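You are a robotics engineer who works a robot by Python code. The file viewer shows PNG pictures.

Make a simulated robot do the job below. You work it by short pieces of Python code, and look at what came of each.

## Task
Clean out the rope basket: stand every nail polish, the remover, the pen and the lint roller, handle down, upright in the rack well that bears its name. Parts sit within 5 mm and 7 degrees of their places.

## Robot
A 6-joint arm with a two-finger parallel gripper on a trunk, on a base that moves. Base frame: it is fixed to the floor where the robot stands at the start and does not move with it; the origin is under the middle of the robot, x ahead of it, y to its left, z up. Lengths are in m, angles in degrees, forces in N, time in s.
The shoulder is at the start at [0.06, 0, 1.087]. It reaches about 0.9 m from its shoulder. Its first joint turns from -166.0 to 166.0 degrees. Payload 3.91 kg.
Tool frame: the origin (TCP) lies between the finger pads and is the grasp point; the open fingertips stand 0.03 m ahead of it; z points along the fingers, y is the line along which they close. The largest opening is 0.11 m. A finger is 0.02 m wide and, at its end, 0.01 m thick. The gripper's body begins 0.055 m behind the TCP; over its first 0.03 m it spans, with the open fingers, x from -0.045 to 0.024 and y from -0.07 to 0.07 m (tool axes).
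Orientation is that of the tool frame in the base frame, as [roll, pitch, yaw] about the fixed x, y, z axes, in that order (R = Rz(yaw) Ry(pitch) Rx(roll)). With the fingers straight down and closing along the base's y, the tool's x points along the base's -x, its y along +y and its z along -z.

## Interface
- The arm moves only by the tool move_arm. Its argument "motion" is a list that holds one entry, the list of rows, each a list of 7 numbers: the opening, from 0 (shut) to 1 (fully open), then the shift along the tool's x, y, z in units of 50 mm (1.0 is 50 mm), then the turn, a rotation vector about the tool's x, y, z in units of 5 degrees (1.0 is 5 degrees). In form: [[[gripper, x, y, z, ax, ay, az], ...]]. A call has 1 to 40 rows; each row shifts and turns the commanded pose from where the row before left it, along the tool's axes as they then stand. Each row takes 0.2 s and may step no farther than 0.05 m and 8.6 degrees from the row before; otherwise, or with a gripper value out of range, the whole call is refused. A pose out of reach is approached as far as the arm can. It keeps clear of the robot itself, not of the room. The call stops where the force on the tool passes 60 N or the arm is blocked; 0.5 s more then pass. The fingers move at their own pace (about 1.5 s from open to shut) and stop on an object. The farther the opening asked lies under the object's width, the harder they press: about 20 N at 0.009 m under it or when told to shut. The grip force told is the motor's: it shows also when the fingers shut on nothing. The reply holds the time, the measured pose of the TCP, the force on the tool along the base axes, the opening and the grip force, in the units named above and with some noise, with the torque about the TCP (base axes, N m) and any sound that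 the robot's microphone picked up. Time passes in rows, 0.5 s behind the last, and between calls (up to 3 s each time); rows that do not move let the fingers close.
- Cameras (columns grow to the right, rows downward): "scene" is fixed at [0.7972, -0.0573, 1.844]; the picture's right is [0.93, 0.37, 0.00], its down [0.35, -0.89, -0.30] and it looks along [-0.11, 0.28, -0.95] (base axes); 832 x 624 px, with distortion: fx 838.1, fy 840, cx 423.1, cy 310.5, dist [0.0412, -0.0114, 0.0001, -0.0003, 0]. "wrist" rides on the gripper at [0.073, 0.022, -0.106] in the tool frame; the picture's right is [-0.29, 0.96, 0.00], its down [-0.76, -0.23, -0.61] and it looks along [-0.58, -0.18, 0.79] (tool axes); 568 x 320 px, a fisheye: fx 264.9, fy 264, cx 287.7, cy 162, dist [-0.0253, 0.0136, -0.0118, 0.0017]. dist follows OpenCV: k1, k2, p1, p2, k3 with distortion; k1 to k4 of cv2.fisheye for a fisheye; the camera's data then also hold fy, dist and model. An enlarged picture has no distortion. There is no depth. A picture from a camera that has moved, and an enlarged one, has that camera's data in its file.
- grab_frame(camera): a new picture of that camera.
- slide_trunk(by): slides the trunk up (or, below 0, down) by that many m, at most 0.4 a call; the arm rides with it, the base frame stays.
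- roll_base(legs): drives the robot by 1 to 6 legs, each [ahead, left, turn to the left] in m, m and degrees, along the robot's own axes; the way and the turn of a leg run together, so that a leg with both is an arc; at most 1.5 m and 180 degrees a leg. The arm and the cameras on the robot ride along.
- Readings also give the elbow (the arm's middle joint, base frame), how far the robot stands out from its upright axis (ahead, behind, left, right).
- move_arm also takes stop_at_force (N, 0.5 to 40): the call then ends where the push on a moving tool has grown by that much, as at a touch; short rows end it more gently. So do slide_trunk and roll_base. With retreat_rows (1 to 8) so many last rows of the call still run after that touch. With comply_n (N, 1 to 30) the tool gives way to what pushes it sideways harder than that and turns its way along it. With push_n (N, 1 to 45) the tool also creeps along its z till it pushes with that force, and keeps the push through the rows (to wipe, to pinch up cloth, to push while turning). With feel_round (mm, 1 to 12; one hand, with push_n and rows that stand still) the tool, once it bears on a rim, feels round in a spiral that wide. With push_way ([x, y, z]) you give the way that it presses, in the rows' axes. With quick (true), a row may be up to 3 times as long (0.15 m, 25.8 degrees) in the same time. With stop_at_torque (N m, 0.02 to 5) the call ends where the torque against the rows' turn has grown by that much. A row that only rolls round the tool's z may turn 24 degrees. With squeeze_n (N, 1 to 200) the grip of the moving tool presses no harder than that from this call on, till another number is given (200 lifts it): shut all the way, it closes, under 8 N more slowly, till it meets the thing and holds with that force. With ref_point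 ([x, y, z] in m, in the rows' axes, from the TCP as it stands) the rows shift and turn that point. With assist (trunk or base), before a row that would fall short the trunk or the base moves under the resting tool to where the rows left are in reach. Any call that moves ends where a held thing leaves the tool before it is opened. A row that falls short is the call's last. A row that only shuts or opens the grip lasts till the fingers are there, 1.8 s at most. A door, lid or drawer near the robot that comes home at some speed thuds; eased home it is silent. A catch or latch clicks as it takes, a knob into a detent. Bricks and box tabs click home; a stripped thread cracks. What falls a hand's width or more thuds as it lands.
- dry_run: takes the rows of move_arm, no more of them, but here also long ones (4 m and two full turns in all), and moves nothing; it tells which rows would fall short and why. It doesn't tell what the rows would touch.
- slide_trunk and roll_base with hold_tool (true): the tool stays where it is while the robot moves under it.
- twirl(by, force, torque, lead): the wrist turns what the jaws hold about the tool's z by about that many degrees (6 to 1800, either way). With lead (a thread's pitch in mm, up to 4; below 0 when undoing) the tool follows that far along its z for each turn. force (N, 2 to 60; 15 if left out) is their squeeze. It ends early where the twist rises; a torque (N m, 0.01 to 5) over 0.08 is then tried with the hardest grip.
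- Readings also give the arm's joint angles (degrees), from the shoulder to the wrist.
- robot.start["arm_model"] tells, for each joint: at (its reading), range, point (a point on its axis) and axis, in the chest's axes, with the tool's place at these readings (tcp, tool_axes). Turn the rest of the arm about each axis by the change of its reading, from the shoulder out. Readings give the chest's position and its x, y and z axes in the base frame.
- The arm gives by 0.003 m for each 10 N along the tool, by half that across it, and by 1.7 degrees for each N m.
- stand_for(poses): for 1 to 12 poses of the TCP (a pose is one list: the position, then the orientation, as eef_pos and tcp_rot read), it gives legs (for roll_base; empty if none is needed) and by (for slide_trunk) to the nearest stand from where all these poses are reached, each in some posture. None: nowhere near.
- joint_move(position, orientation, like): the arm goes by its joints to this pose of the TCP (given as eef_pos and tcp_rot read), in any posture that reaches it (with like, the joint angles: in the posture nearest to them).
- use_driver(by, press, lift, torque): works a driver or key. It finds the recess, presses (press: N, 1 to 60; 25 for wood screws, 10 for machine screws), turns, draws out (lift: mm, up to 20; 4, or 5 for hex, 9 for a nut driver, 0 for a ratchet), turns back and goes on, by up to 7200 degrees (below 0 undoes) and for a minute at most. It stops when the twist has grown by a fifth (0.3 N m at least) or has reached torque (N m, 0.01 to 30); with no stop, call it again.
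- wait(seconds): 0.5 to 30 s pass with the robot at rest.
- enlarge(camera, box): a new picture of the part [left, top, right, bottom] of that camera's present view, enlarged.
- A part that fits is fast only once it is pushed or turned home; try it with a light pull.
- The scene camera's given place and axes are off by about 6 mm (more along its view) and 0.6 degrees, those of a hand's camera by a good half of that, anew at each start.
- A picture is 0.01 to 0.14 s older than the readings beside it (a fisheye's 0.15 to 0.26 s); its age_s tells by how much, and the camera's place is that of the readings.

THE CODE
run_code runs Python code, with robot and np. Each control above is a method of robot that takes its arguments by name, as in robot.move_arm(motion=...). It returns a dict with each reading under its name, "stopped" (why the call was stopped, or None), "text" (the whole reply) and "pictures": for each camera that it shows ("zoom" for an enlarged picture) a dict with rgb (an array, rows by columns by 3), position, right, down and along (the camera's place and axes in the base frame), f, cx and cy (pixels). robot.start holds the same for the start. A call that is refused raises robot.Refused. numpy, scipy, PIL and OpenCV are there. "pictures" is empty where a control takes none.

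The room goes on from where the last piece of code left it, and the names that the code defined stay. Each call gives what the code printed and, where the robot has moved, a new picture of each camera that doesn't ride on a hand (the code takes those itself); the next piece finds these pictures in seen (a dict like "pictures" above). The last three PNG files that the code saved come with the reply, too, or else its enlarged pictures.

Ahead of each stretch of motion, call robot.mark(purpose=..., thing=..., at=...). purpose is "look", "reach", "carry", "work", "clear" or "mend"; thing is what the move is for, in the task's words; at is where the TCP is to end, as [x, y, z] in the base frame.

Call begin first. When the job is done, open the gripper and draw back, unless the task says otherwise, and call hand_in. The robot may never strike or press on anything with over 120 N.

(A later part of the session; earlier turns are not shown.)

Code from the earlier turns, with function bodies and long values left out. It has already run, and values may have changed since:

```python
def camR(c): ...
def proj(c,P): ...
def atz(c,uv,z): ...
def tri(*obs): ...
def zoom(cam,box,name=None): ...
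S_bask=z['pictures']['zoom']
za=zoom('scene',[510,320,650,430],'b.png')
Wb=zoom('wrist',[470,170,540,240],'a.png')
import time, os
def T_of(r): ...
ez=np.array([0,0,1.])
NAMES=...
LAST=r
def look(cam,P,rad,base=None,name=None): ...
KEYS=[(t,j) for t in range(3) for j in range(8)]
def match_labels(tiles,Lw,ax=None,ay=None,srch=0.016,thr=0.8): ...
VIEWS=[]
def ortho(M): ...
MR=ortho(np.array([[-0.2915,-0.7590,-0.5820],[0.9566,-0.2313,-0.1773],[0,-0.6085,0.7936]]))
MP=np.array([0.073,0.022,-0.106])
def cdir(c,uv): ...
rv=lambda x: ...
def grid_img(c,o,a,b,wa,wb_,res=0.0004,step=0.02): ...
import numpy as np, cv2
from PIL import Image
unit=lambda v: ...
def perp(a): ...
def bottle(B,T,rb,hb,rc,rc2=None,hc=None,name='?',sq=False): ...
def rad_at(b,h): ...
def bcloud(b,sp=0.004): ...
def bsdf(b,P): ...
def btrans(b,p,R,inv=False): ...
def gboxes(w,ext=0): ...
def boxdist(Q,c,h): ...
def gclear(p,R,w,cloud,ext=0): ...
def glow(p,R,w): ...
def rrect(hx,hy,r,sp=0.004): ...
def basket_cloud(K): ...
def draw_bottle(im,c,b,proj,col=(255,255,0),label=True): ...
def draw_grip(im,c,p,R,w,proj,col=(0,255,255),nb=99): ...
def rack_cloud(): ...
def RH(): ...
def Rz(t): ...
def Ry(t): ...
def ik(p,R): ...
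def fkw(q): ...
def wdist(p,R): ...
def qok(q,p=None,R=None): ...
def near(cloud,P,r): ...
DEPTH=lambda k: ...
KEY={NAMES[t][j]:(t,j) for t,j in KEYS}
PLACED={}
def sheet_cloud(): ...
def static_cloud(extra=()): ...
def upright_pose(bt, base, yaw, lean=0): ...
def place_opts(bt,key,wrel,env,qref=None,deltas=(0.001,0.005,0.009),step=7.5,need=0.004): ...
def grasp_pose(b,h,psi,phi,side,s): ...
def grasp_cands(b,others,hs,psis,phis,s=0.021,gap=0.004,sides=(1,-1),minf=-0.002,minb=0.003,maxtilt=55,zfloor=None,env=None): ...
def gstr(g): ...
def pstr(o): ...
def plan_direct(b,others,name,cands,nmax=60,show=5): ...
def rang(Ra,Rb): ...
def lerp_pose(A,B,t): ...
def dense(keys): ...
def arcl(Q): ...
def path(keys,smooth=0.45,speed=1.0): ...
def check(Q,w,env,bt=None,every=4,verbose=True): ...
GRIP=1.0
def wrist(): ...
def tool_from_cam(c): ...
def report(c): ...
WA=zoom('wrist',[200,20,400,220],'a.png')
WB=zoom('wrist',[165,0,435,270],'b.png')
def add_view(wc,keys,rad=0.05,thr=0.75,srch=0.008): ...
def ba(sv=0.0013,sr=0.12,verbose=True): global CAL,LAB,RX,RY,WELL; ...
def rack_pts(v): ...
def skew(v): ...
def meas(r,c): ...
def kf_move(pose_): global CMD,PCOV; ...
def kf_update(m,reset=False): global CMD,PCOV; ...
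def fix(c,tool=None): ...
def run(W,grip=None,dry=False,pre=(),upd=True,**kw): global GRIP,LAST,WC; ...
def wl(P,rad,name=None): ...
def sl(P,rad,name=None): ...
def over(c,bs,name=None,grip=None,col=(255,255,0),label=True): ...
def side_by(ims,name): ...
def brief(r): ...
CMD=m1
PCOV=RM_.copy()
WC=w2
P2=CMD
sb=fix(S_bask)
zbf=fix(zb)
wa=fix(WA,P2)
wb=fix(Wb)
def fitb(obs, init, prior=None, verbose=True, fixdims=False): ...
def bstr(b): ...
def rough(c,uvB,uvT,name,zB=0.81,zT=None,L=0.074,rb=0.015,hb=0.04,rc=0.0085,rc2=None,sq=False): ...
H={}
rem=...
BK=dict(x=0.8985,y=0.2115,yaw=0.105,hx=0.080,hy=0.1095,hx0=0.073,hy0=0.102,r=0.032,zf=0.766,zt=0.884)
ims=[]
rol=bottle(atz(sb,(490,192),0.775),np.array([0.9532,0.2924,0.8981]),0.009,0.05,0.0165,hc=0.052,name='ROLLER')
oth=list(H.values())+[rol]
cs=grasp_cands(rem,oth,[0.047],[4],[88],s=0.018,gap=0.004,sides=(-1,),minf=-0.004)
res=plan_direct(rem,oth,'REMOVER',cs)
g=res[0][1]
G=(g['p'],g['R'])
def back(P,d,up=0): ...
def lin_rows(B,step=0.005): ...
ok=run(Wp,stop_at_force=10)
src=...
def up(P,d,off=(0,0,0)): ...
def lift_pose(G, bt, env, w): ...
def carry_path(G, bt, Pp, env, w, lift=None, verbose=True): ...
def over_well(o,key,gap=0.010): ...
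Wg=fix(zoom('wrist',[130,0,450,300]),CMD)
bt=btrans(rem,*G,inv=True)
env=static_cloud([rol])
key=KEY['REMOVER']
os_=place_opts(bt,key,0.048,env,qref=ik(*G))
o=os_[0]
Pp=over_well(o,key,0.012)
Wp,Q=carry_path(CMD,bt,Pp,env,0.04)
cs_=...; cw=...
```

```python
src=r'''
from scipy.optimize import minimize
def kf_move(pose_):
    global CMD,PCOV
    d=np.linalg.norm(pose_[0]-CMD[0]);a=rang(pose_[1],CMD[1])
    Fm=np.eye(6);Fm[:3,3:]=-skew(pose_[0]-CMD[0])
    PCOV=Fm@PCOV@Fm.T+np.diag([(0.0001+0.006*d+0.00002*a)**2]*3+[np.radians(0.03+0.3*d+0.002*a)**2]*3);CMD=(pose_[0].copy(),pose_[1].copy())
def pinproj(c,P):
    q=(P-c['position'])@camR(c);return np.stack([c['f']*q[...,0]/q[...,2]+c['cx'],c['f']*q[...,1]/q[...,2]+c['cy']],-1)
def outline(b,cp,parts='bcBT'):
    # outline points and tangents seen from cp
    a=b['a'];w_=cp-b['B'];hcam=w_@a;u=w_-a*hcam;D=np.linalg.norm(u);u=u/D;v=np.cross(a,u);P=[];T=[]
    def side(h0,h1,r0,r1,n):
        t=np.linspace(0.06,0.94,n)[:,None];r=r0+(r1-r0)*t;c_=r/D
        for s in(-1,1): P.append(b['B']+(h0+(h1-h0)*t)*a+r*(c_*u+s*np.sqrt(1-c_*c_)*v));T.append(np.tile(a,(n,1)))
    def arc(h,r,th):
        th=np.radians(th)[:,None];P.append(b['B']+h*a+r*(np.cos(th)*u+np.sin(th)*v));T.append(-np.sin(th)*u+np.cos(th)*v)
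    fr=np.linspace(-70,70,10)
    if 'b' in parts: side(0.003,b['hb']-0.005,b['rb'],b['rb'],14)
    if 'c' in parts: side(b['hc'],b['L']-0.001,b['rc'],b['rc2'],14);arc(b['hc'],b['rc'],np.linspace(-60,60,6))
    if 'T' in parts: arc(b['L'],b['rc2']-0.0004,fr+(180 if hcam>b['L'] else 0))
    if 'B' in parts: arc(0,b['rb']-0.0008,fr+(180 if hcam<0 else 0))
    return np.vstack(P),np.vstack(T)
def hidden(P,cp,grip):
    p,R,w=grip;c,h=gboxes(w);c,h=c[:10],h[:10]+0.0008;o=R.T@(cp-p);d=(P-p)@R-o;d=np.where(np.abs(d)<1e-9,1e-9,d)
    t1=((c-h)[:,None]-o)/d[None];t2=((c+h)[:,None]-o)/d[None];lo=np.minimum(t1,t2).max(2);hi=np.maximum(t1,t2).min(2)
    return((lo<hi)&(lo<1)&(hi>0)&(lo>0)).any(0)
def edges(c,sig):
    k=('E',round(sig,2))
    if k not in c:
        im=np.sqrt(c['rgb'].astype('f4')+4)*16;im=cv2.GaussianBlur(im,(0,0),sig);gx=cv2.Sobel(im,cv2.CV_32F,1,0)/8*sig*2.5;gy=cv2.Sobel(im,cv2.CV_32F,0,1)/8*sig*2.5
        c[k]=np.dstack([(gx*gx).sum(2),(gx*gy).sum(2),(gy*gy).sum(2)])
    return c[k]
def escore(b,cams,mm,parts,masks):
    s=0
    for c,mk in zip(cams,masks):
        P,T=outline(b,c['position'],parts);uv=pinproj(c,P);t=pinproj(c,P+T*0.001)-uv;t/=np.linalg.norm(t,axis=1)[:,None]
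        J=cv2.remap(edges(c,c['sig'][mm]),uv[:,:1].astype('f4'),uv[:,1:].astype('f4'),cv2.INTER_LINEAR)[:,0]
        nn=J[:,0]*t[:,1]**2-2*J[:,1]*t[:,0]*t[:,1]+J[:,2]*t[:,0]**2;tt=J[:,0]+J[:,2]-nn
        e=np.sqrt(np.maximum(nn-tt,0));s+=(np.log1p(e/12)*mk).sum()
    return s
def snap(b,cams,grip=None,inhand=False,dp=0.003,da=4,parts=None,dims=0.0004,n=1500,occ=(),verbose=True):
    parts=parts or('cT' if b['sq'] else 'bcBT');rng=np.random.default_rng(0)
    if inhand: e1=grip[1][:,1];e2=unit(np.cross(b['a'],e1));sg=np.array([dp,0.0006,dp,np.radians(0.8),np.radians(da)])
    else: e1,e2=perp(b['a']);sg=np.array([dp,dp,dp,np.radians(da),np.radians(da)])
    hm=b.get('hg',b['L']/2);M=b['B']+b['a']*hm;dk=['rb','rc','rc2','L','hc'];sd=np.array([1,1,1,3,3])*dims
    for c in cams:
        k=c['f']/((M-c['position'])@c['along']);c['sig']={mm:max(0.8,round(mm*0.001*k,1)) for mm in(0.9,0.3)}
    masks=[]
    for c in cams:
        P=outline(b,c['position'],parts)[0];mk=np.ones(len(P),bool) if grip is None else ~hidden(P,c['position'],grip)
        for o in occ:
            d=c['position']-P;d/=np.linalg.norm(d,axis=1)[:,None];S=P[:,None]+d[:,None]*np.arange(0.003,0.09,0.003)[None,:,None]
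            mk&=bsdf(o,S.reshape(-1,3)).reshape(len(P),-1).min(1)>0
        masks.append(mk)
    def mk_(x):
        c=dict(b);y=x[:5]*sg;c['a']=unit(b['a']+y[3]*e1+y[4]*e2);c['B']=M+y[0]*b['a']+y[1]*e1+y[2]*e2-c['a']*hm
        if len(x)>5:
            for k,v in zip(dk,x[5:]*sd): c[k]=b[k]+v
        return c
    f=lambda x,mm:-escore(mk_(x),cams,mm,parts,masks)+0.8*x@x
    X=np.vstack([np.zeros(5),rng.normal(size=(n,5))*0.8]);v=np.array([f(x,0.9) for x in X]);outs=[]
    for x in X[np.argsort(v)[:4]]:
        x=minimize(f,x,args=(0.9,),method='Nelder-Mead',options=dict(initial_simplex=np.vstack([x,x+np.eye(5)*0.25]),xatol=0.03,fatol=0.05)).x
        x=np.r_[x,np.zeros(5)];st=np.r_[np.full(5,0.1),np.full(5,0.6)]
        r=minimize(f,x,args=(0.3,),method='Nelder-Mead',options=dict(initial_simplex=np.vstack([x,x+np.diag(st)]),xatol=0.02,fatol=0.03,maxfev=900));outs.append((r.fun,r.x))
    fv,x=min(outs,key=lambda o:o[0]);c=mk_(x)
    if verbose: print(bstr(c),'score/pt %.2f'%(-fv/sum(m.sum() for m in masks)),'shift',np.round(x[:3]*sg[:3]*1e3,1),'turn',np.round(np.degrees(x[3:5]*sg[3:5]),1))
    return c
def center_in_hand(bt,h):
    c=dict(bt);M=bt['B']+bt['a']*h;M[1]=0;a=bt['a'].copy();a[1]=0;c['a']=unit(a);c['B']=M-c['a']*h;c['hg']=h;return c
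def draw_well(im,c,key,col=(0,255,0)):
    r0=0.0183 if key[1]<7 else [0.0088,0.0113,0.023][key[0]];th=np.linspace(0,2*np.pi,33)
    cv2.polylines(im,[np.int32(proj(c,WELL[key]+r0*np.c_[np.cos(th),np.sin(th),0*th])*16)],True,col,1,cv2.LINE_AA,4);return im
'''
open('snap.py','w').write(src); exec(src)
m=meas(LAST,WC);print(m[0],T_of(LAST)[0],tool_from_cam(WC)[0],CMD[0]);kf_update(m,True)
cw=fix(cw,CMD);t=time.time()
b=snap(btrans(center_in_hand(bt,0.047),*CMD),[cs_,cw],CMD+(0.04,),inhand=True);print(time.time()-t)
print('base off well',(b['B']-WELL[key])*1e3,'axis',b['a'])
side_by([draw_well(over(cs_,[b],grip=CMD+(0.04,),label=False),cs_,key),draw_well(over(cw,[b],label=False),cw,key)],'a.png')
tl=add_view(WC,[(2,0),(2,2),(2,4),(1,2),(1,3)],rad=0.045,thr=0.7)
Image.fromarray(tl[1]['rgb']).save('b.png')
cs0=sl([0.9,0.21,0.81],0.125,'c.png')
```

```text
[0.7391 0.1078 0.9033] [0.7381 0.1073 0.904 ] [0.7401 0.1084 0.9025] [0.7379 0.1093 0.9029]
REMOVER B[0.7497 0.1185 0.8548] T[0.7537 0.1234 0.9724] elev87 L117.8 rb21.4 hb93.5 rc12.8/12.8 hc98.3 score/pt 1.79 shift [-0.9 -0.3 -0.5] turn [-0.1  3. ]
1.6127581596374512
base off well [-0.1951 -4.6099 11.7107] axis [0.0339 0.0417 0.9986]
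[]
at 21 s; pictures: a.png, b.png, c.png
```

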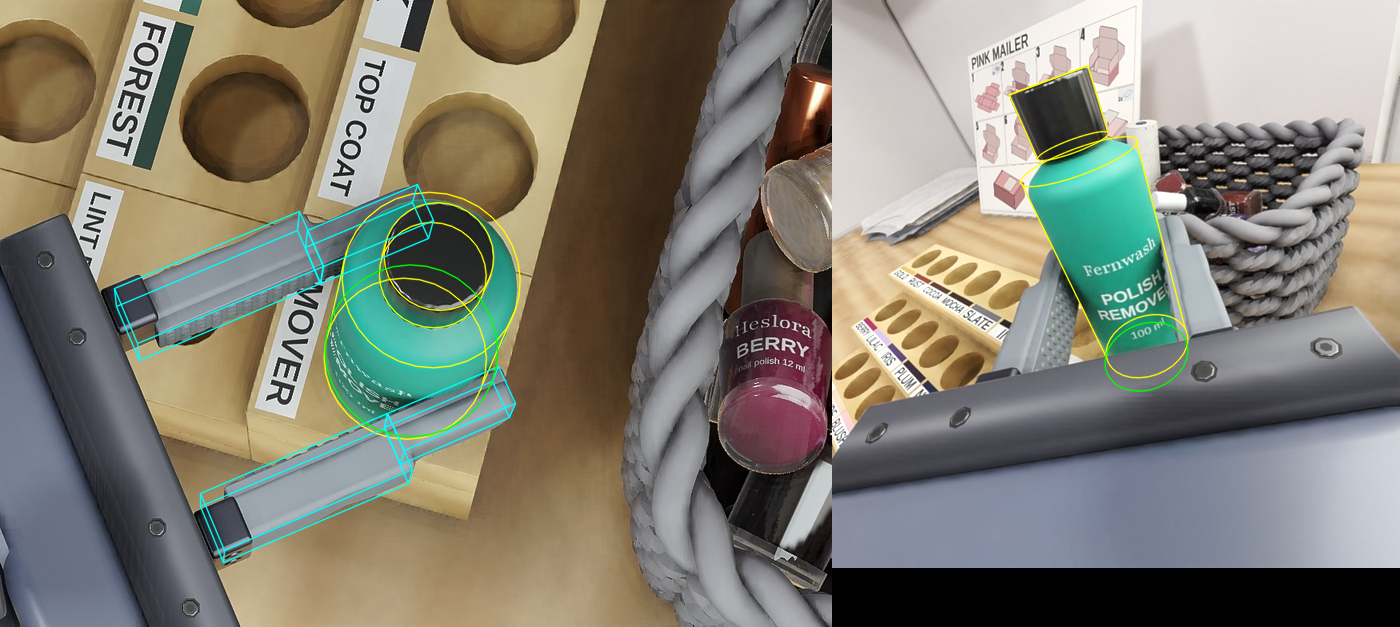

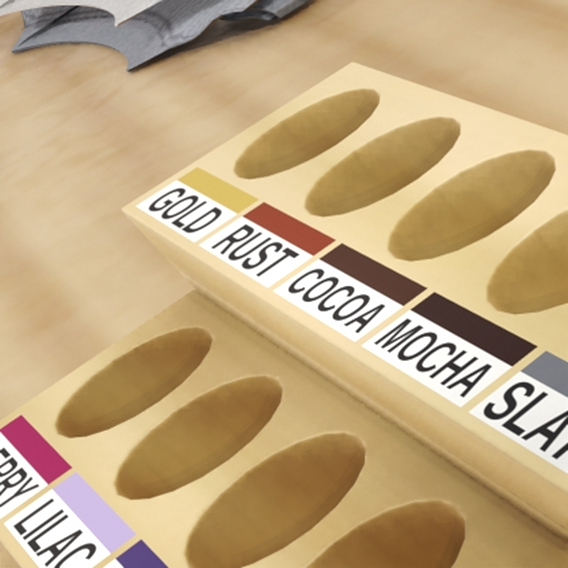

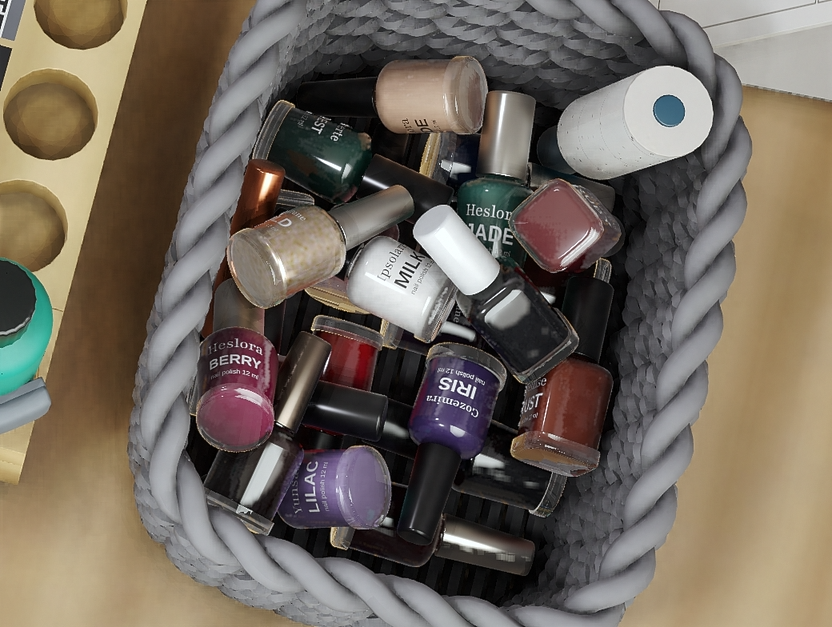

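```python
src=r'''
def rot_to(a,b):
    v=np.cross(a,b);s=np.linalg.norm(v);return np.eye(3) if s<1e-9 else rv(v/s*np.arctan2(s,a@b))
def seat_pose(b,key,z):
    # b: held bottle in the base frame, as the hand now stands; z: height of its foot over the tier
    bt=btrans(b,*CMD,inv=True);R=rot_to(b['a'],ez)@CMD[1];return(WELL[key]+ez*z-R@bt['B'],R)
def chain(poses,step=0.005,da=1.5):
    out=[];A=CMD
    for B in poses:
        n=int(np.ceil(max(np.linalg.norm(B[0]-A[0])/step,rang(A[1],B[1])/da,1)));out+=[lerp_pose(A,B,(i+1)/n) for i in range(n)];A=B
    return out
def lower(b,key,dl=0.001,force=4):
    h=(b['B']-WELL[key])[2]
    A=seat_pose(b,key,min(0.005,max(h-0.001,0.004)));Bp=seat_pose(b,key,dl-DEPTH(key))
    return run(chain([A,up(A,-0.002),Bp]),stop_at_force=force,upd=False)
'''
open('mot4.py','w').write(src); exec(src)
im=tl[1]['rgb'].copy()
for k in KEYS: draw_well(im,fix(tl[1],CMD),k)
Image.fromarray(im).save('b.png')
bt=btrans(b,*CMD,inv=True)
ok=lower(b,key)
cs_=sl(WELL[key]+ez*0.03,0.07);b=btrans(bt,*CMD);print((b['B']-WELL[key])*1e3);Image.fromarray(draw_well(over(cs_,[b],label=False),cs_,key)).save('a.png')
```

```text
t 23.4 stop: None | p [0.736, 0.1125, 0.8662] F [0.2, 0.3, -1.0] w 0.0398 gf 19.8 q [35, 77, 93, 100, 89, 10] cz 1.0879
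    dev mm [-0.6  1.9 -0.2] deg [-0.28  0.15 -0.1 ]
[  0.   0. -25.]
at 23 s; pictures: scene, b.png, a.png
```

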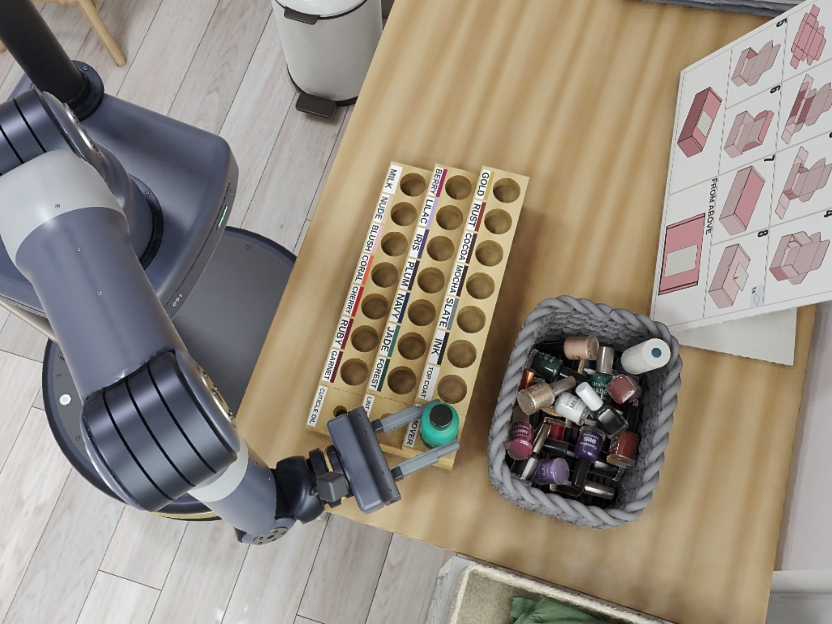

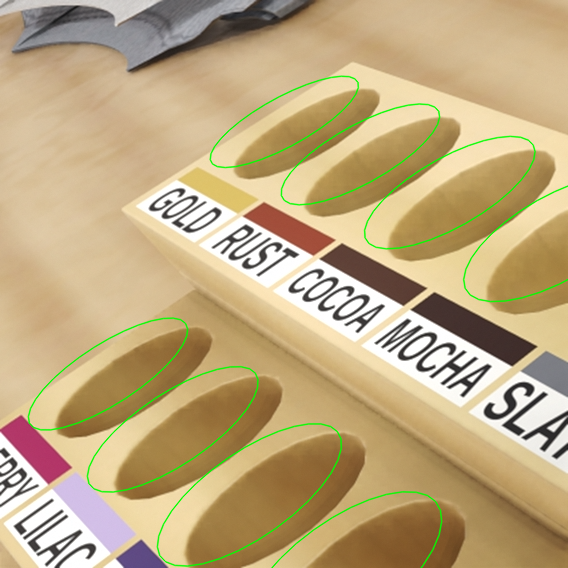

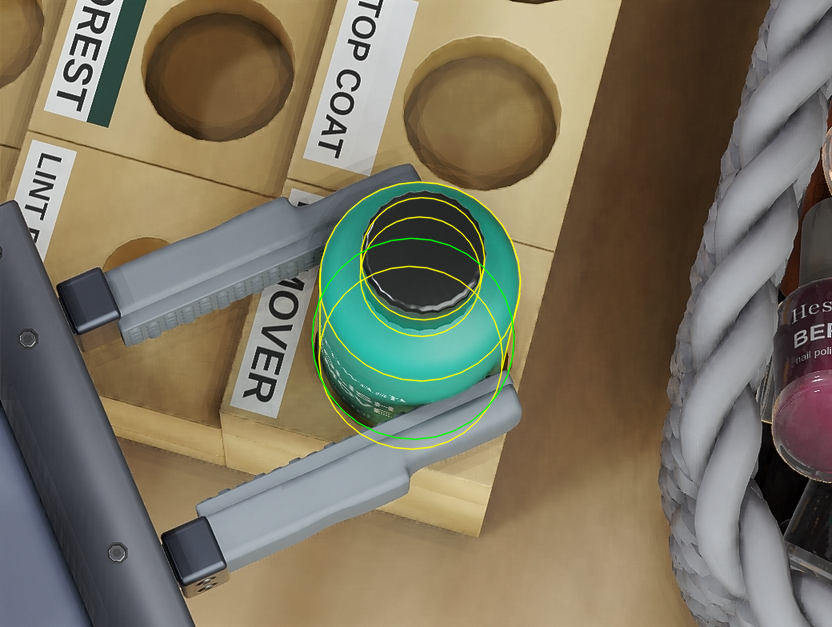

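```python
def add_view(keys,rad=0.05,thr=0.7,srch=0.01,tiles=None,pose_=None,quiet=False):
    pose_=meas(LAST,WC) if pose_ is None else pose_
    if tiles is None:
        wf=fix(WC,pose_);tiles=[]
        for k in keys:
            uv=proj(wf,LAB[k])
            if 5<uv[0]<563 and 5<uv[1]<315 and (LAB[k]-wf['position'])@wf['along']>0.02: tiles.append(look('wrist',LAB[k],rad,wf))
    tiles=[fix(c,pose_) for c in tiles]
    if not tiles: print('no tiles');return []
    m=match_labels(tiles,LAB,RX,RY,srch,thr);wf=tiles[0]
    print([(NAMES[k[0]][k[1]],round(float(v[0]),2),np.round((v[1]-LAB[k])[:2]*1000,1).tolist()) for k,v in m.items()])
    if m: VIEWS.append(dict(pos=pose_[0]+pose_[1]@MP,R=pose_[1]@MR,obs={k:camR(wf).T@unit(v[1]-wf['position']) for k,v in m.items()},ties=[]))
    return tiles
_=add_view([],tiles=tl,pose_=cw['tool'],srch=0.03)
_=add_view([(2,0),(2,2),(2,4),(1,1),(1,3)],rad=0.045,srch=0.03)
s=ba(0.0009,0.1)
Image.fromarray(_[1]['rgb']).save('a.png')
```

```text
[('MILK', 0.92, [5.5, -9.5]), ('NUDE', 0.77, [5.2, -8.1]), ('BLUSH', 0.73, [4.9, -6.7]), ('BERRY', 0.89, [4.1, -11.6]), ('LILAC', 0.89, [3.9, -10.0]), ('IRIS', 0.93, [3.5, -8.4]), ('PLUM', 0.91, [3.2, -6.7]), ('GOLD', 0.84, [2.2, -14.6]), ('RUST', 0.89, [1.8, -12.7]), ('COCOA', 0.87, [1.5, -10.5]), ('MOCHA', 0.85, [1.3, -8.7]), ('SLATE', 0.84, [1.1, -6.9])]
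[('MILK', 0.92, [1.7, 6.1]), ('NUDE', 0.76, [1.6, 5.6]), ('BLUSH', 0.9, [1.5, 5.1]), ('BERRY', 0.92, [2.2, 7.2]), ('LILAC', 0.91, [2.0, 6.8]), ('IRIS', 0.95, [2.1, 6.4]), ('PLUM', 0.94, [2.0, 5.7]), ('NAVY', 0.94, [2.0, 5.0]), ('GOLD', 0.89, [2.9, 8.6]), ('RUST', 0.94, [3.0, 8.1]), ('COCOA', 0.93, [3.0, 7.5]), ('MOCHA', 0.91, [3.0, 7.2]), ('SLATE', 0.92, [3.0, 6.3]), ('INK', 0.96, [3.1, 5.5])]
cost 23.73235560863705 360 
scene [ 0.5058 -4.4327  8.2052] [ 0.753   0.2091 -0.0508] 
wrist [ 3.0491 -3.1874  4.0547] [ 0.21    0.3815 -0.097 ] sd [0.3133 0.3178 0.6643] 
rack [0.6189 0.1649 0.7912 0.1042 0.046  0.0641 0.026  0.055 ] sd [0.631  0.6661 1.0636 1.5487]
 view 0 [ 0.3543  1.029  -0.1671] [ 0.0254 -0.0021  0.0328]
 view 1 [-0.1513 -0.2685  0.4051] [ 0.041  -0.0066 -0.0436]
 view 2 [ 0.9441 -0.0811 -0.5132] [ 0.0252 -0.0282  0.0285]
 view 3 [-0.09   -0.3053  3.4725] [ 0.1001 -0.021   0.044 ]
 view 4 [-1.0204 -0.4704 -1.8942] [-0.0636  0.0172 -0.0074]
fing [0.63, 0.64, 0.34, 0.17, 0.41, 0.72]
at 23 s; pictures: a.png
```

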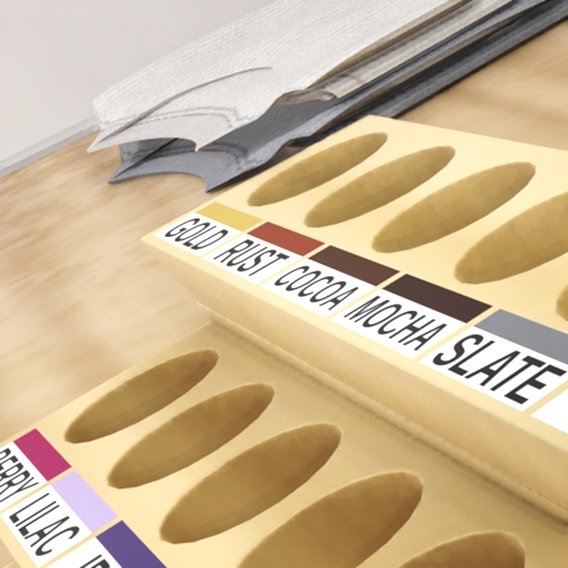

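```python
VIEWS[3]['sv']=0.02;VIEWS[2]['sv']=0.003;VIEWS[4]['sv']=0.0012
s=ba(0.0009,0.12)
Wg=fix(Wg)
A1=sl([0.905,0.265,0.81],0.062,'a.png');A2=sl([0.905,0.165,0.81],0.062,'b.png')
Image.fromarray(Wg['rgb']).resize((1136,1136),Image.BICUBIC).crop((200,250,950,850)).save('c.png')
```

```text
cost 15.359195524577238 360 
scene [ 0.9277 -4.5861  6.9558] [ 0.7417  0.2147 -0.0549] 
wrist [ 3.0238 -3.1283  4.3878] [ 0.2128  0.4113 -0.0905] sd [0.326  0.3321 0.7263] 
rack [0.6193 0.1649 0.7912 0.1042 0.0461 0.0641 0.026  0.055 ] sd [0.842  0.9973 1.4127 1.7218]
 view 0 [0.3142 0.7304 0.0503] [ 0.0218 -0.0128  0.0278]
 view 1 [-0.0725 -0.4175  0.7954] [ 0.0374 -0.0174 -0.052 ]
 view 2 [ 2.2512 -0.3839 -0.3371] [0.0403 0.0067 0.026 ]
 view 3 [ 0.1049 -1.0982  4.6424] [ 0.0407 -0.0366  0.031 ]
 view 4 [-0.7258 -0.8522 -1.5759] [-0.0473  0.0122  0.0027]
fing [0.52, 0.47, 0.25, 0.13, 0.43, 0.72]
at 23 s; pictures: a.png, b.png, c.png
```

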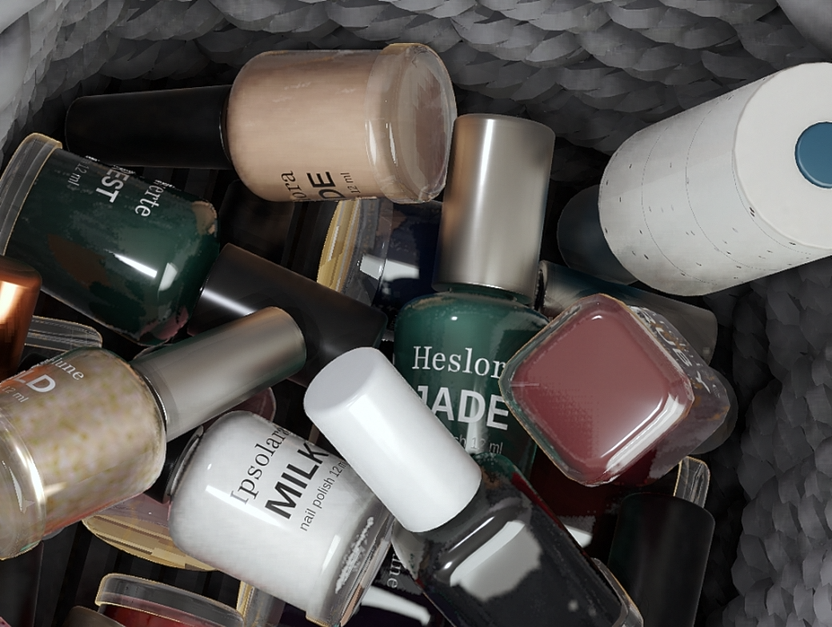

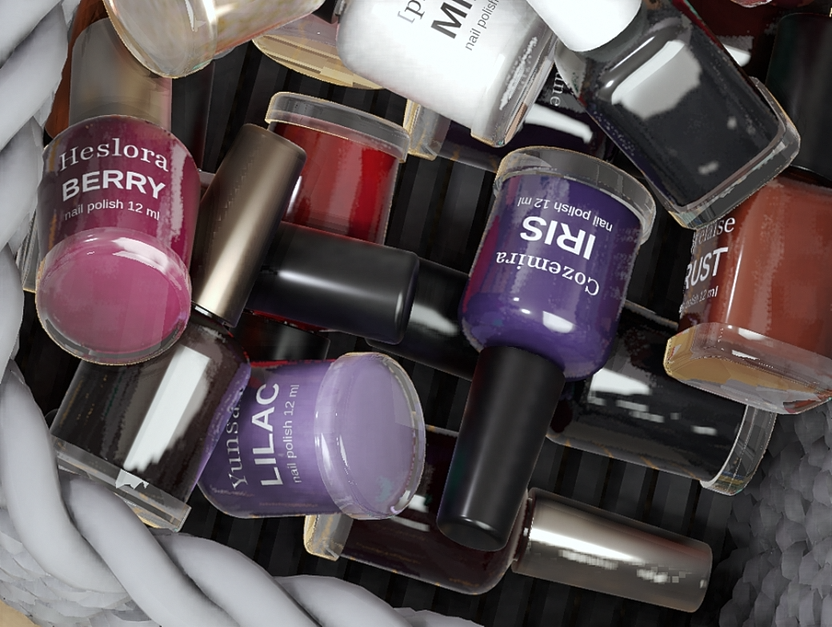

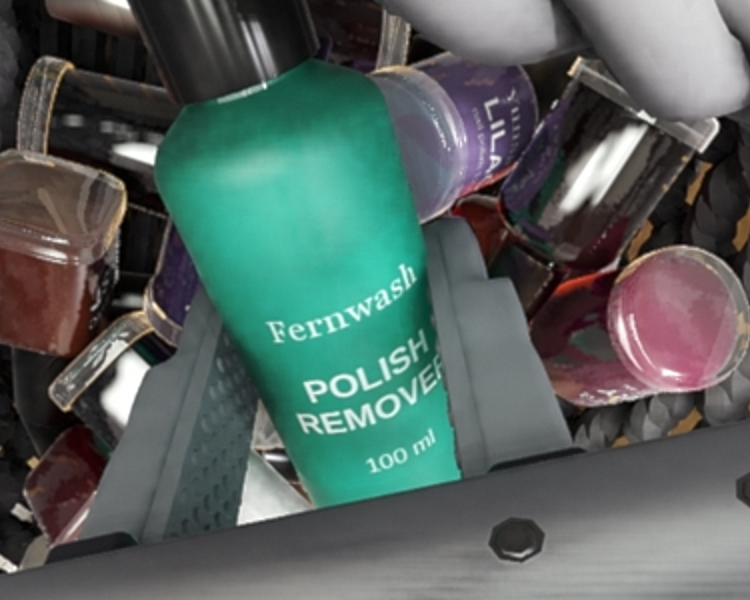

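```python
sb=fix(S_bask);wb=fix(Wb);wa=fix(WA,(P2[0]+CAL[32:35],P2[1]));zaf=fix(za)
H['ink']=fitb([(A1,'c1',(306,402),(368,349)),(A1,'c0',(412,531),(481,478)),(sb,'b0',(500,355)),(wb,'c1',(190,259)),(wb,'cs',(160,252),(163,276)),(wa,'c0',(174,402),(203,377)),(wa,'b0',(120,312))],H['ink'])
H['ruby']=fitb([(A1,'b0',(595,388)),(wb,'b0',(190,287)),(A1,'b1',(655,400))],bottle([0.935,0.255,0.845],[0.955,0.265,0.775],0.015,0.04,0.0085,name='ruby',sq=True))
H['jade']=fitb([(A1,'c1',(455,120),(553,128)),(A1,'c0',(436,288),(533,298)),(A1,'bs',(396,340),(392,400))],rough(A1,(462,500),(503,124),'jade',0.805,0.815),dict(z=(0.812,0.004),a=0.15))
H['milk']=fitb([(A1,'b0',(400,490),(318,618)),(A1,'b1',(230,412),(175,530))],rough(A1,(360,555),(60,410),'milk',0.815,0.80),dict(z=(0.812,0.004),a=0.15))
H['nude']=fitb([(A1,'b0',(420,44),(415,203)),(A1,'c0',(230,85),(228,168)),(A1,'c1',(75,97),(73,165))],rough(A1,(415,122),(72,130),'nude',0.825,0.785),dict(z=(0.81,0.005)))
H['forest']=fitb([(A1,'b0',(45,133),(-5,262)),(A1,'c0',(228,243),(190,325)),(A1,'c1',(388,312),(362,368))],rough(A1,(20,200),(375,340),'forest',0.80,0.785),dict(z=(0.797,0.005),a=0.15))
H['iris']=fitb([(A2,'b0',(498,165),(655,208)),(A2,'c0',(478,352),(565,375)),(A2,'c1',(437,520),(510,540)),(wa,'b0',(185,300))],H['iris'],dict(z=(0.805,0.004)))
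rol=fitb([(A1,'c1',(795,64),(832,250)),(wb,'c1',(285,370),(353,356)),(wb,'c0',(212,258),(262,250)),(A1,'cs',(640,128),(700,294),(720,90),(790,272)),(A1,'b0',(605,235))],rol,dict(L=.02,hc=.02,rc=.003,rc2=.003)) if False else rol
side_by([over(cs0,list(H.values()))[:,130:760],np.array(Image.fromarray(over(wb,[H['ink'],H['ruby']],label=False)[200:400,80:320]).resize((720,600)))],'a.png')
PLACED['REMOVER']=bottle(WELL[2,7]-ez*0.026,WELL[2,7]+ez*(0.118-0.026),0.0214,0.093,0.0128,hc=0.098,name='REMOVER')
tb=H['ink'];oth=[v for k,v in H.items() if k!='ink']+[rol]
cs=grasp_cands(tb,oth,[0.055,0.06,0.064],range(-30,31,10),[30,40,50,60,70,80],s=0.018,gap=0.005)
res=plan_direct(tb,oth,'INK',cs)
```

```text
ink B[0.9533 0.2096 0.8206] T[0.8914 0.2371 0.8475] elev22 L72.8 rb15.0 hb40.0 rc8.0/7.6 hc41.6 cost 9.4 sdB [0.7 1.5 3. ] sda [1.4 3. ]
ruby B[0.9367 0.2543 0.8424] T[0.9669 0.2772 0.7794] elev-59 L73.5 rb15.0 hb40.0 rc8.5/8.5 hc42.0 cost 0.1 sdB [0.9 0.7 1.2] sda [1.1 3.1]
jade B[0.9247 0.2325 0.8091] T[0.9078 0.3045 0.8203] elev9 L74.8 rb15.3 hb40.0 rc9.1/9.3 hc41.7 cost 0.7 sdB [1.5 3.7 4.9] sda [1.8 8.4]
milk B[0.9086 0.2149 0.817 ] T[0.8395 0.2296 0.7951] elev-17 L74.0 rb13.8 hb34.8 rc8.5/8.5 hc42.0 cost 5.7 sdB [1.1 1.4 4.9] sda [2.8 9.2]
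nude B[0.8922 0.298  0.8219] T[0.8325 0.2864 0.777 ] elev-36 L75.6 rb15.3 hb40.0 rc8.2/6.9 hc40.8 cost 0.7 sdB [1.  2.  5.6] sda [2.4 6.9]
forest B[0.8263 0.2618 0.8005] T[0.9013 0.2642 0.7869] elev-10 L76.3 rb13.6 hb40.0 rc8.9/6.1 hc41.4 cost 4.1 sdB [0.9 1.8 5.6] sda [2.3 7.2]
iris B[0.9271 0.2028 0.8011] T[0.9267 0.1283 0.8173] elev12 L76.2 rb15.5 hb40.0 rc8.4/7.0 hc40.8 cost 5.3 sdB [0.4 2.  2.5] sda [1.1 7.9]
23.3 h64 psi0 phi50 side-1 tilt18 w26 fs15.0 fo4.2 db15.0 q[-8, 62, 65, -16, 38, 43] sc13.5 || yaw-140 dl1 df15.0 db15.0 wd0.61 q[-14, 71, 50, -20, 105, -23] sc12.5
23.3 h64 psi0 phi60 side-1 tilt8 w26 fs15.0 fo3.6 db15.0 q[-6, 65, 56, -5, 51, 33] sc13.4 || yaw-70 dl1 df15.0 db15.0 wd0.45 q[-30, 59, 89, -66, 70, -34] sc12.5
23.2 h64 psi-10 phi50 side-1 tilt20 w26 fs15.0 fo4.1 db15.0 q[-11, 64, 61, -24, 46, 45] sc13.5 || yaw-140 dl1 df15.0 db15.0 wd0.61 q[-14, 71, 50, -20, 105, -23] sc12.5
22.7 h64 psi0 phi70 side-1 tilt2 w26 fs15.0 fo2.9 db15.0 q[-5, 70, 45, 1, 66, 28] sc12.7 || yaw-80 dl1 df15.0 db15.0 wd0.49 q[-30, 67, 79, -62, 84, -32] sc12.5
22.5 h64 psi-10 phi40 side1 tilt29 w26 fs15.0 fo4.1 db8.4 q[-13, 62, 69, -40, 35, -119] sc12.8 || yaw150 dl1 df15.0 db13.0 wd0.58 q[3, 65, 58, 17, 94, -158] sc12.5
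at 23 s; pictures: a.png
```

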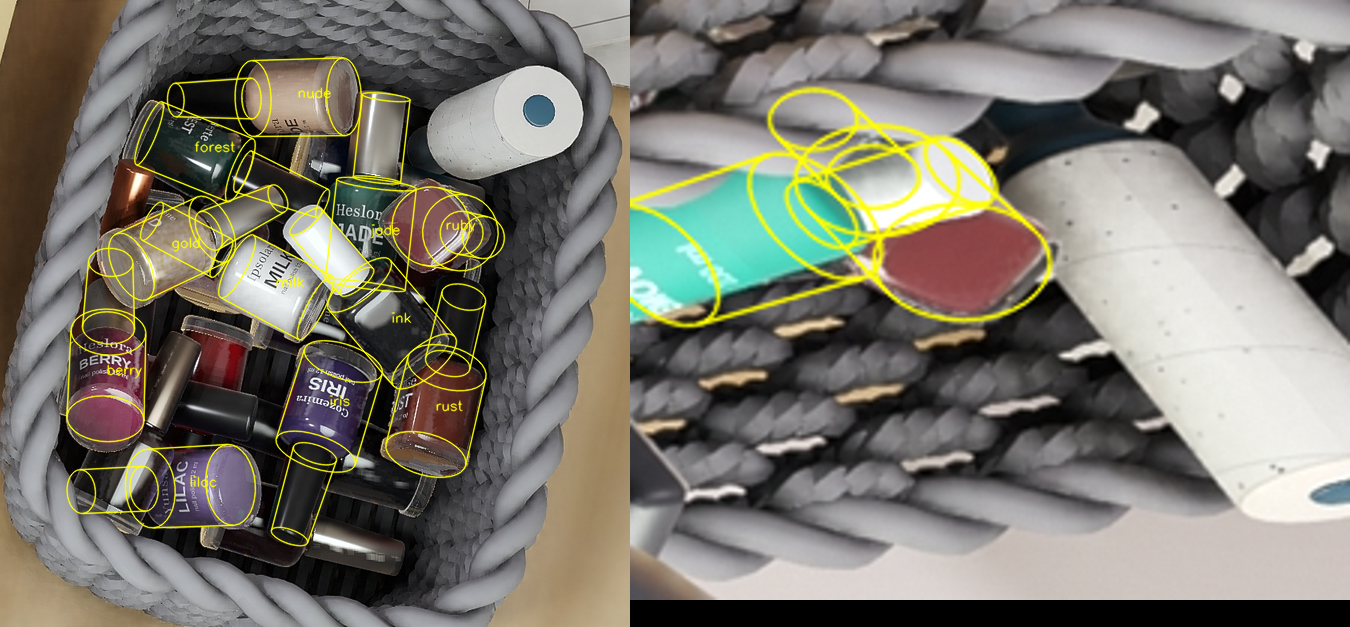

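```python
src=r'''
def travel(A,Bp,env,w,bt=None,verbose=True,tail=None):
    best=None;qa,qb=ik(*A),ik(*Bp)
    for mode in('m','j'):
      for hv in(None,0.0,0.025,0.05,0.08,0.11,0.15):
        for rot_t,pt in((0.5,0.5),(0.3,0.3),(0.7,0.7),(0.1,0.15),(0.3,0.6),(0.7,0.4)):
            if hv is None:
                if rot_t!=0.5: continue
                keys=[A,Bp+(mode,)]
            else:
                Rm=fkw(qa+(qb-qa)*rot_t)[1];pm=A[0]+(Bp[0]-A[0])*pt;pm[2]=max(A[0][2],Bp[0][2])+hv
                if ik(pm,Rm) is None: continue
                keys=[A,(pm,Rm,mode),Bp+(mode,)]
            if tail is not None: keys=keys+[tail+('l',)]
            try: W,Q=path(keys,smooth=0.8 if tail is None else 0.5)
            except AssertionError: continue
            wr,bad=check(Q[int(len(Q)*0.05):int(len(Q)*0.97)],w,env,bt,every=8,verbose=False)
            sc=min(min(wr),0.013)*1000-bad*5-len(W)*0.25
            if best is None or sc>best[0]: best=(sc,W,Q)
            if min(wr)>=0.013 and not bad: break
        else: continue
        break
    if verbose: print('rows',len(best[1]),end=' ');check(best[2],w,env,bt)
    return best[1],best[2]
def release(thing,wrel,env,d=None,upz=None):
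    # open a little, then draw back along the fingers and up
    best=None;e=near(env,CMD[0],0.33)
    for dd,uu in([(d,upz)] if d is not None else [(a,b) for a in(0.0,0.02,0.035,0.05) for b in(0.0,0.015,0.03,0.045,0.06)]):
        if dd+uu<0.035: continue
        Bp=back(CMD,dd,uu)
        if not qok(ik(*Bp),*Bp): continue
        cl=[min(gclear(*lerp_pose(CMD,Bp,t),wrel,e)) for t in(0.2,0.4,0.6,0.8,1)]
        sc=min(min(cl),0.004)*3000+min(cl[-1],0.015)*1000-np.linalg.norm(Bp[0]-CMD[0])*60+uu*25
        if best is None or sc>best[0]: best=(sc,Bp,dd,uu,cl)
    print('draw back',best[2:4],np.round(np.array(best[4])*1e3,1))
    robot.mark(purpose='clear',thing=thing,at=best[1][0].tolist())
    W,Q=path([CMD,best[1]+('l',)],speed=0.5)
    return run(W,wrel/0.11,pre=[wrel/0.11])
def go_hover(thing,g,env,d=0.065,wextra=0.0):
    G=(g['p'],g['R']);Hh=back(G,d);w=g['w']+wextra
    W,Q=travel(CMD,back(G,d+0.025),env,max(w,GRIP*0.11),tail=Hh)
    if not run(W,dry=True): return False
    robot.mark(purpose='reach',thing=thing,at=g['p'].tolist())
    return run(W+[W[-1]],w/0.11)
'''
open('mot5.py','w').write(src); exec(src)
cs=grasp_cands(tb,oth,[0.062],[0],[55],s=0.018,gap=0.005,sides=(-1,));res=plan_direct(tb,oth,'INK',cs);g=res[0][1]
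env=static_cloud([rol])
ok=release('remover',0.052,env)
if ok: ok=go_hover('nail polish with the white cap',g,static_cloud(list(H.values())+[rol]))
if ok:
    V1=wl(tb['B']+tb['a']*0.045,0.075);V2=wl([0.9,0.21,0.81],0.13)
    side_by([over(V1,[tb],label=False),V2['rgb']],'a.png')
    Image.fromarray(over(V2,list(H.values()))).resize((852,852)).save('b.png')
```

```text
22.7 h62 psi0 phi55 side-1 tilt13 w26 fs15.0 fo3.3 db15.0 q[-7, 64, 60, -10, 45, 37] sc12.8 || yaw-130 dl1 df15.0 db15.0 wd0.60 q[-18, 73, 51, -27, 105, -28] sc12.5
draw back (0.05, 0.03) [ 4.2  5.6 10.3 15.  15. ]
t 25.9 stop: None | p [0.7024, 0.0786, 0.8931] F [-0.4, -0.6, 0.2] w 0.052 gf 0.0 q [42, 72, 97, 92, 91, 11] cz 1.0879
    dev mm [ 0.3  3.1 -1.9] deg [-0.1  -0.21 -0.11]
rows 21 clear finger 13.9@0.03 body 15.0@0.00 held 15.0@0.00 arm 72.7@0.00 badq 0
dry 21 every row is in reach
t 31.1 stop: None | p [0.8814, 0.2404, 0.924] F [-0.2, -0.1, -0.4] w 0.026 gf 0.1 q [-8, 55, 64, -9, 49, 37] cz 1.0865
    dev mm [-1.7 -0.5  0.3] deg [ 0.41  0.24 -0.07]
at 31 s; pictures: scene, a.png, b.png
```

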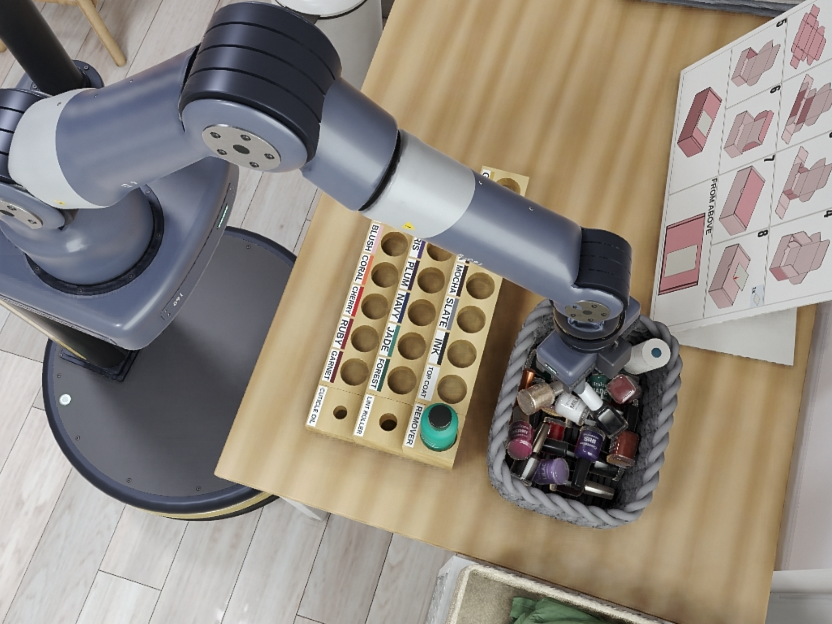

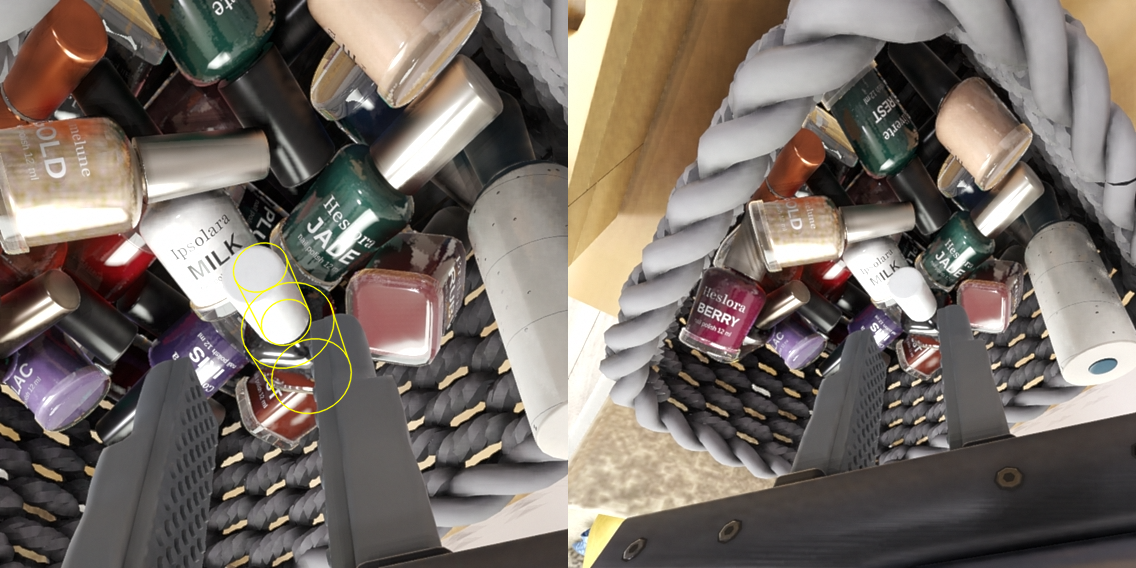

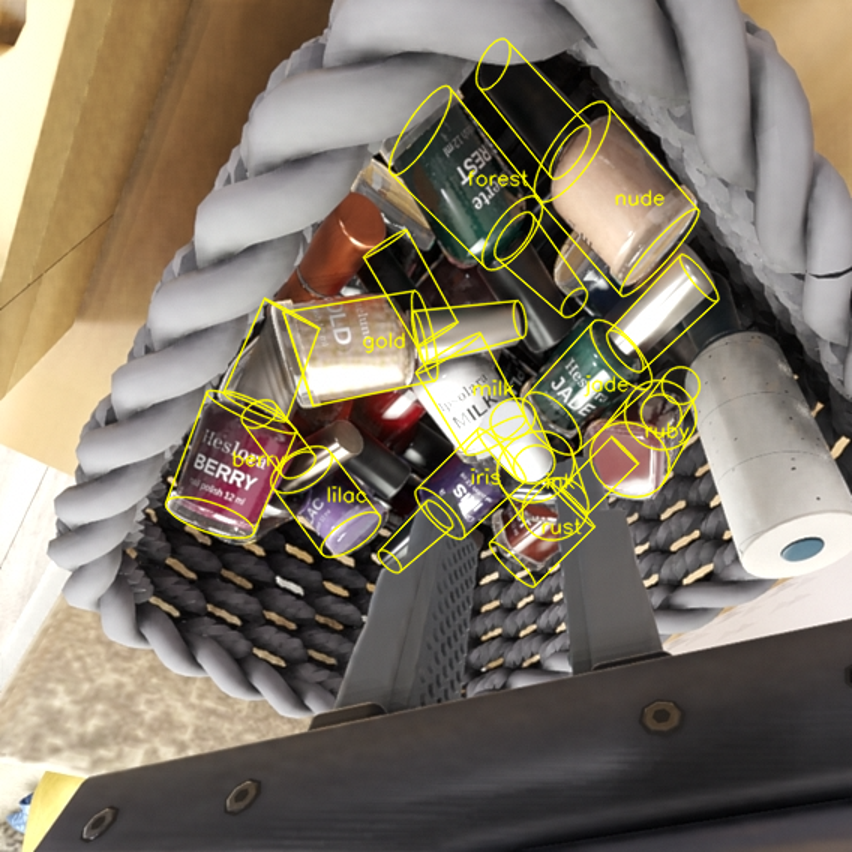

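```python
for nm,a,b in[('jade H',(420,358),(332,200)),('milk I',(243,497),(174,250)),('gold D',(40,382),(54,170)),('ruby',(595,388),(396,312))]: print(nm,tri((A1,a),(V1,b)))
print('roller',tri((cs0,(668,110)),(V2,(535,366))))
H['ink']=fitb([(A1,'c1',(306,402),(368,349)),(A1,'c0',(412,531),(481,478)),(sb,'b0',(500,355)),(V1,'c1',(224,283),(277,256)),(V1,'c0',(255,332),(305,304))],H['ink'])
H['ruby']=fitb([(A1,'b0',(595,388)),(V1,'b0',(396,315)),(A1,'b1',(668,390)),(V1,'b1',(418,265))],H['ruby'])
H['jade']=fitb([(A1,'c1',(455,120),(553,128)),(A1,'c0',(436,288),(533,298)),(A1,'bs',(396,340),(392,400)),(V1,'c1',(463,56),(501,108)),(V1,'c0',(368,148),(403,192)),(V1,'b0',(275,235),(335,290))],H['jade'])
H['milk']=fitb([(A1,'b0',(400,490),(318,618)),(A1,'b1',(230,412),(175,530)),(V1,'bs',(147,245),(192,308),(240,212)),(V1,'b1',(143,222),(222,187))],H['milk'])
H['gold']=fitb([(cs0,'b0',(232,235),(275,307)),(A1,'c0',(128,358),(167,437)),(A1,'c1',(277,307),(303,368)),(V1,'c1',(264,129),(267,178)),(V1,'c0',(135,137),(143,201)),(V2,'b0',(183,201),(202,271))],H['gold'])
H['nude']=fitb([(A1,'b0',(420,44),(415,203)),(A1,'c0',(230,85),(228,168)),(A1,'c1',(75,97),(73,165)),(V2,'b0',(463,130),(415,190)),(V2,'bs',(372,140),(425,90))],H['nude'])
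H['forest']=fitb([(A1,'b0',(45,133),(-5,262)),(A1,'c0',(228,243),(190,325)),(A1,'c1',(388,312),(362,368)),(V1,'c0',(218,85),(275,47)),(V1,'c1',(283,183),(333,150))],H['forest'])
H['berry']=fitb([(A2,'b0',(36,295),(190,298)),(A2,'c0',(70,125),(172,130)),(V2,'b0',(112,331),(172,358)),(V2,'b1',(138,270),(198,295))],H['berry'])
H['lilac']=fitb([(A2,'b0',(365,352),(372,519)),(A2,'bs',(240,368),(235,516)),(V2,'b0',(222,368),(256,336))],H['lilac'])
H['rust']=fitb([(cs0,'b0',(556,452)),(A1,'c0',(660,625)),(A1,'c1',(622,505),(715,518)),(V1,'b0',(275,420))],H['rust'],dict(z=(0.81,0.01)))
H['iris']=fitb([(A2,'b0',(498,165),(655,208)),(A2,'c0',(478,352),(565,375)),(A2,'c1',(437,520),(510,540)),(V1,'c1',(100,420),(113,443)),(V1,'bs',(152,345),(222,385))],H['iris'])
side_by([over(cs0,list(H.values()))[:,130:760],np.array(Image.fromarray(over(V2,list(H.values()),label=False)[20:420,80:500]).resize((660,628),Image.BICUBIC))],'a.png')
```

```text
jade H (array([0.9073, 0.2558, 0.814 ]), [0.7, 0.7])
milk I (array([0.8824, 0.2141, 0.8261]), [1.4, 1.4])
gold D (array([0.8399, 0.2169, 0.8433]), [0.3, 0.3])
ruby (array([0.9367, 0.2546, 0.8397]), [0.7, 0.7])
roller (array([0.9515, 0.2913, 0.9019]), [0.4, 0.4])
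ink B[0.9537 0.21   0.8167] T[0.8899 0.2361 0.8515] elev27 L77.3 rb15.0 hb40.0 rc8.4/7.7 hc43.3 cost 5.5 sdB [0.9 0.8 2.9] sda [0.8 2.3]
ruby B[0.936  0.254  0.8415] T[0.9561 0.2783 0.7752] elev-65 L73.5 rb15.0 hb32.7 rc8.5/8.5 hc42.0 cost 8.3 sdB [0.9 0.6 1.5] sda [0.8 1.6]
jade B[0.9234 0.2327 0.8049] T[0.9089 0.3069 0.8105] elev4 L75.8 rb13.9 hb40.0 rc8.8/9.0 hc41.6 cost 11.1 sdB [1.6 1.4 3.2] sda [1.4 3.1]
milk B[0.908  0.2137 0.8218] T[0.8388 0.2284 0.8002] elev-17 L74.0 rb14.0 hb33.3 rc8.5/8.5 hc42.0 cost 10.8 sdB [0.9 0.4 1.4] sda [1.  3.5]
gold B[0.8341 0.1965 0.8353] T[0.8825 0.2503 0.8147] elev-16 L75.2 rb15.4 hb40.0 rc8.1/6.3 hc39.4 cost 5.2 sdB [0.5 0.6 1.1] sda [0.5 1.3]
nude B[0.8921 0.2996 0.8165] T[0.8327 0.288  0.7718] elev-36 L75.3 rb15.2 hb40.0 rc8.2/6.9 hc40.2 cost 2.2 sdB [0.8 0.5 1.6] sda [0.9 2.7]
forest B[0.8263 0.2632 0.7959] T[0.8969 0.2559 0.813 ] elev14 L73.0 rb13.6 hb40.0 rc8.9/6.6 hc40.3 cost 14.6 sdB [0.9 0.9 3.1] sda [1.1 4.5]
berry B[0.8468 0.1375 0.8554] T[0.8316 0.2005 0.8197] elev-29 L74.0 rb14.3 hb36.4 rc9.6/8.5 hc40.4 cost 2.7 sdB [0.4 0.8 1.3] sda [0.9 5.8]
lilac B[0.9024 0.1373 0.8191] T[0.8672 0.1302 0.7544] elev-61 L74.0 rb14.5 hb38.8 rc8.5/8.5 hc42.0 cost 3.3 sdB [0.5 0.4 1. ] sda [1.1 4.2]
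rust B[0.9673 0.1796 0.8142] T[0.9628 0.2477 0.8058] elev-7 L68.8 rb15.0 hb40.0 rc8.5/8.7 hc45.5 cost 9.2 sdB [2.  1.4 2.6] sda [ 3.4 13.6]
iris B[0.927  0.2017 0.8007] T[0.9266 0.1278 0.8144] elev11 L75.1 rb14.9 hb40.0 rc8.4/6.4 hc39.1 cost 11.3 sdB [0.7 1.2 3. ] sda [0.9 3.5]
at 31 s; pictures: a.png
```

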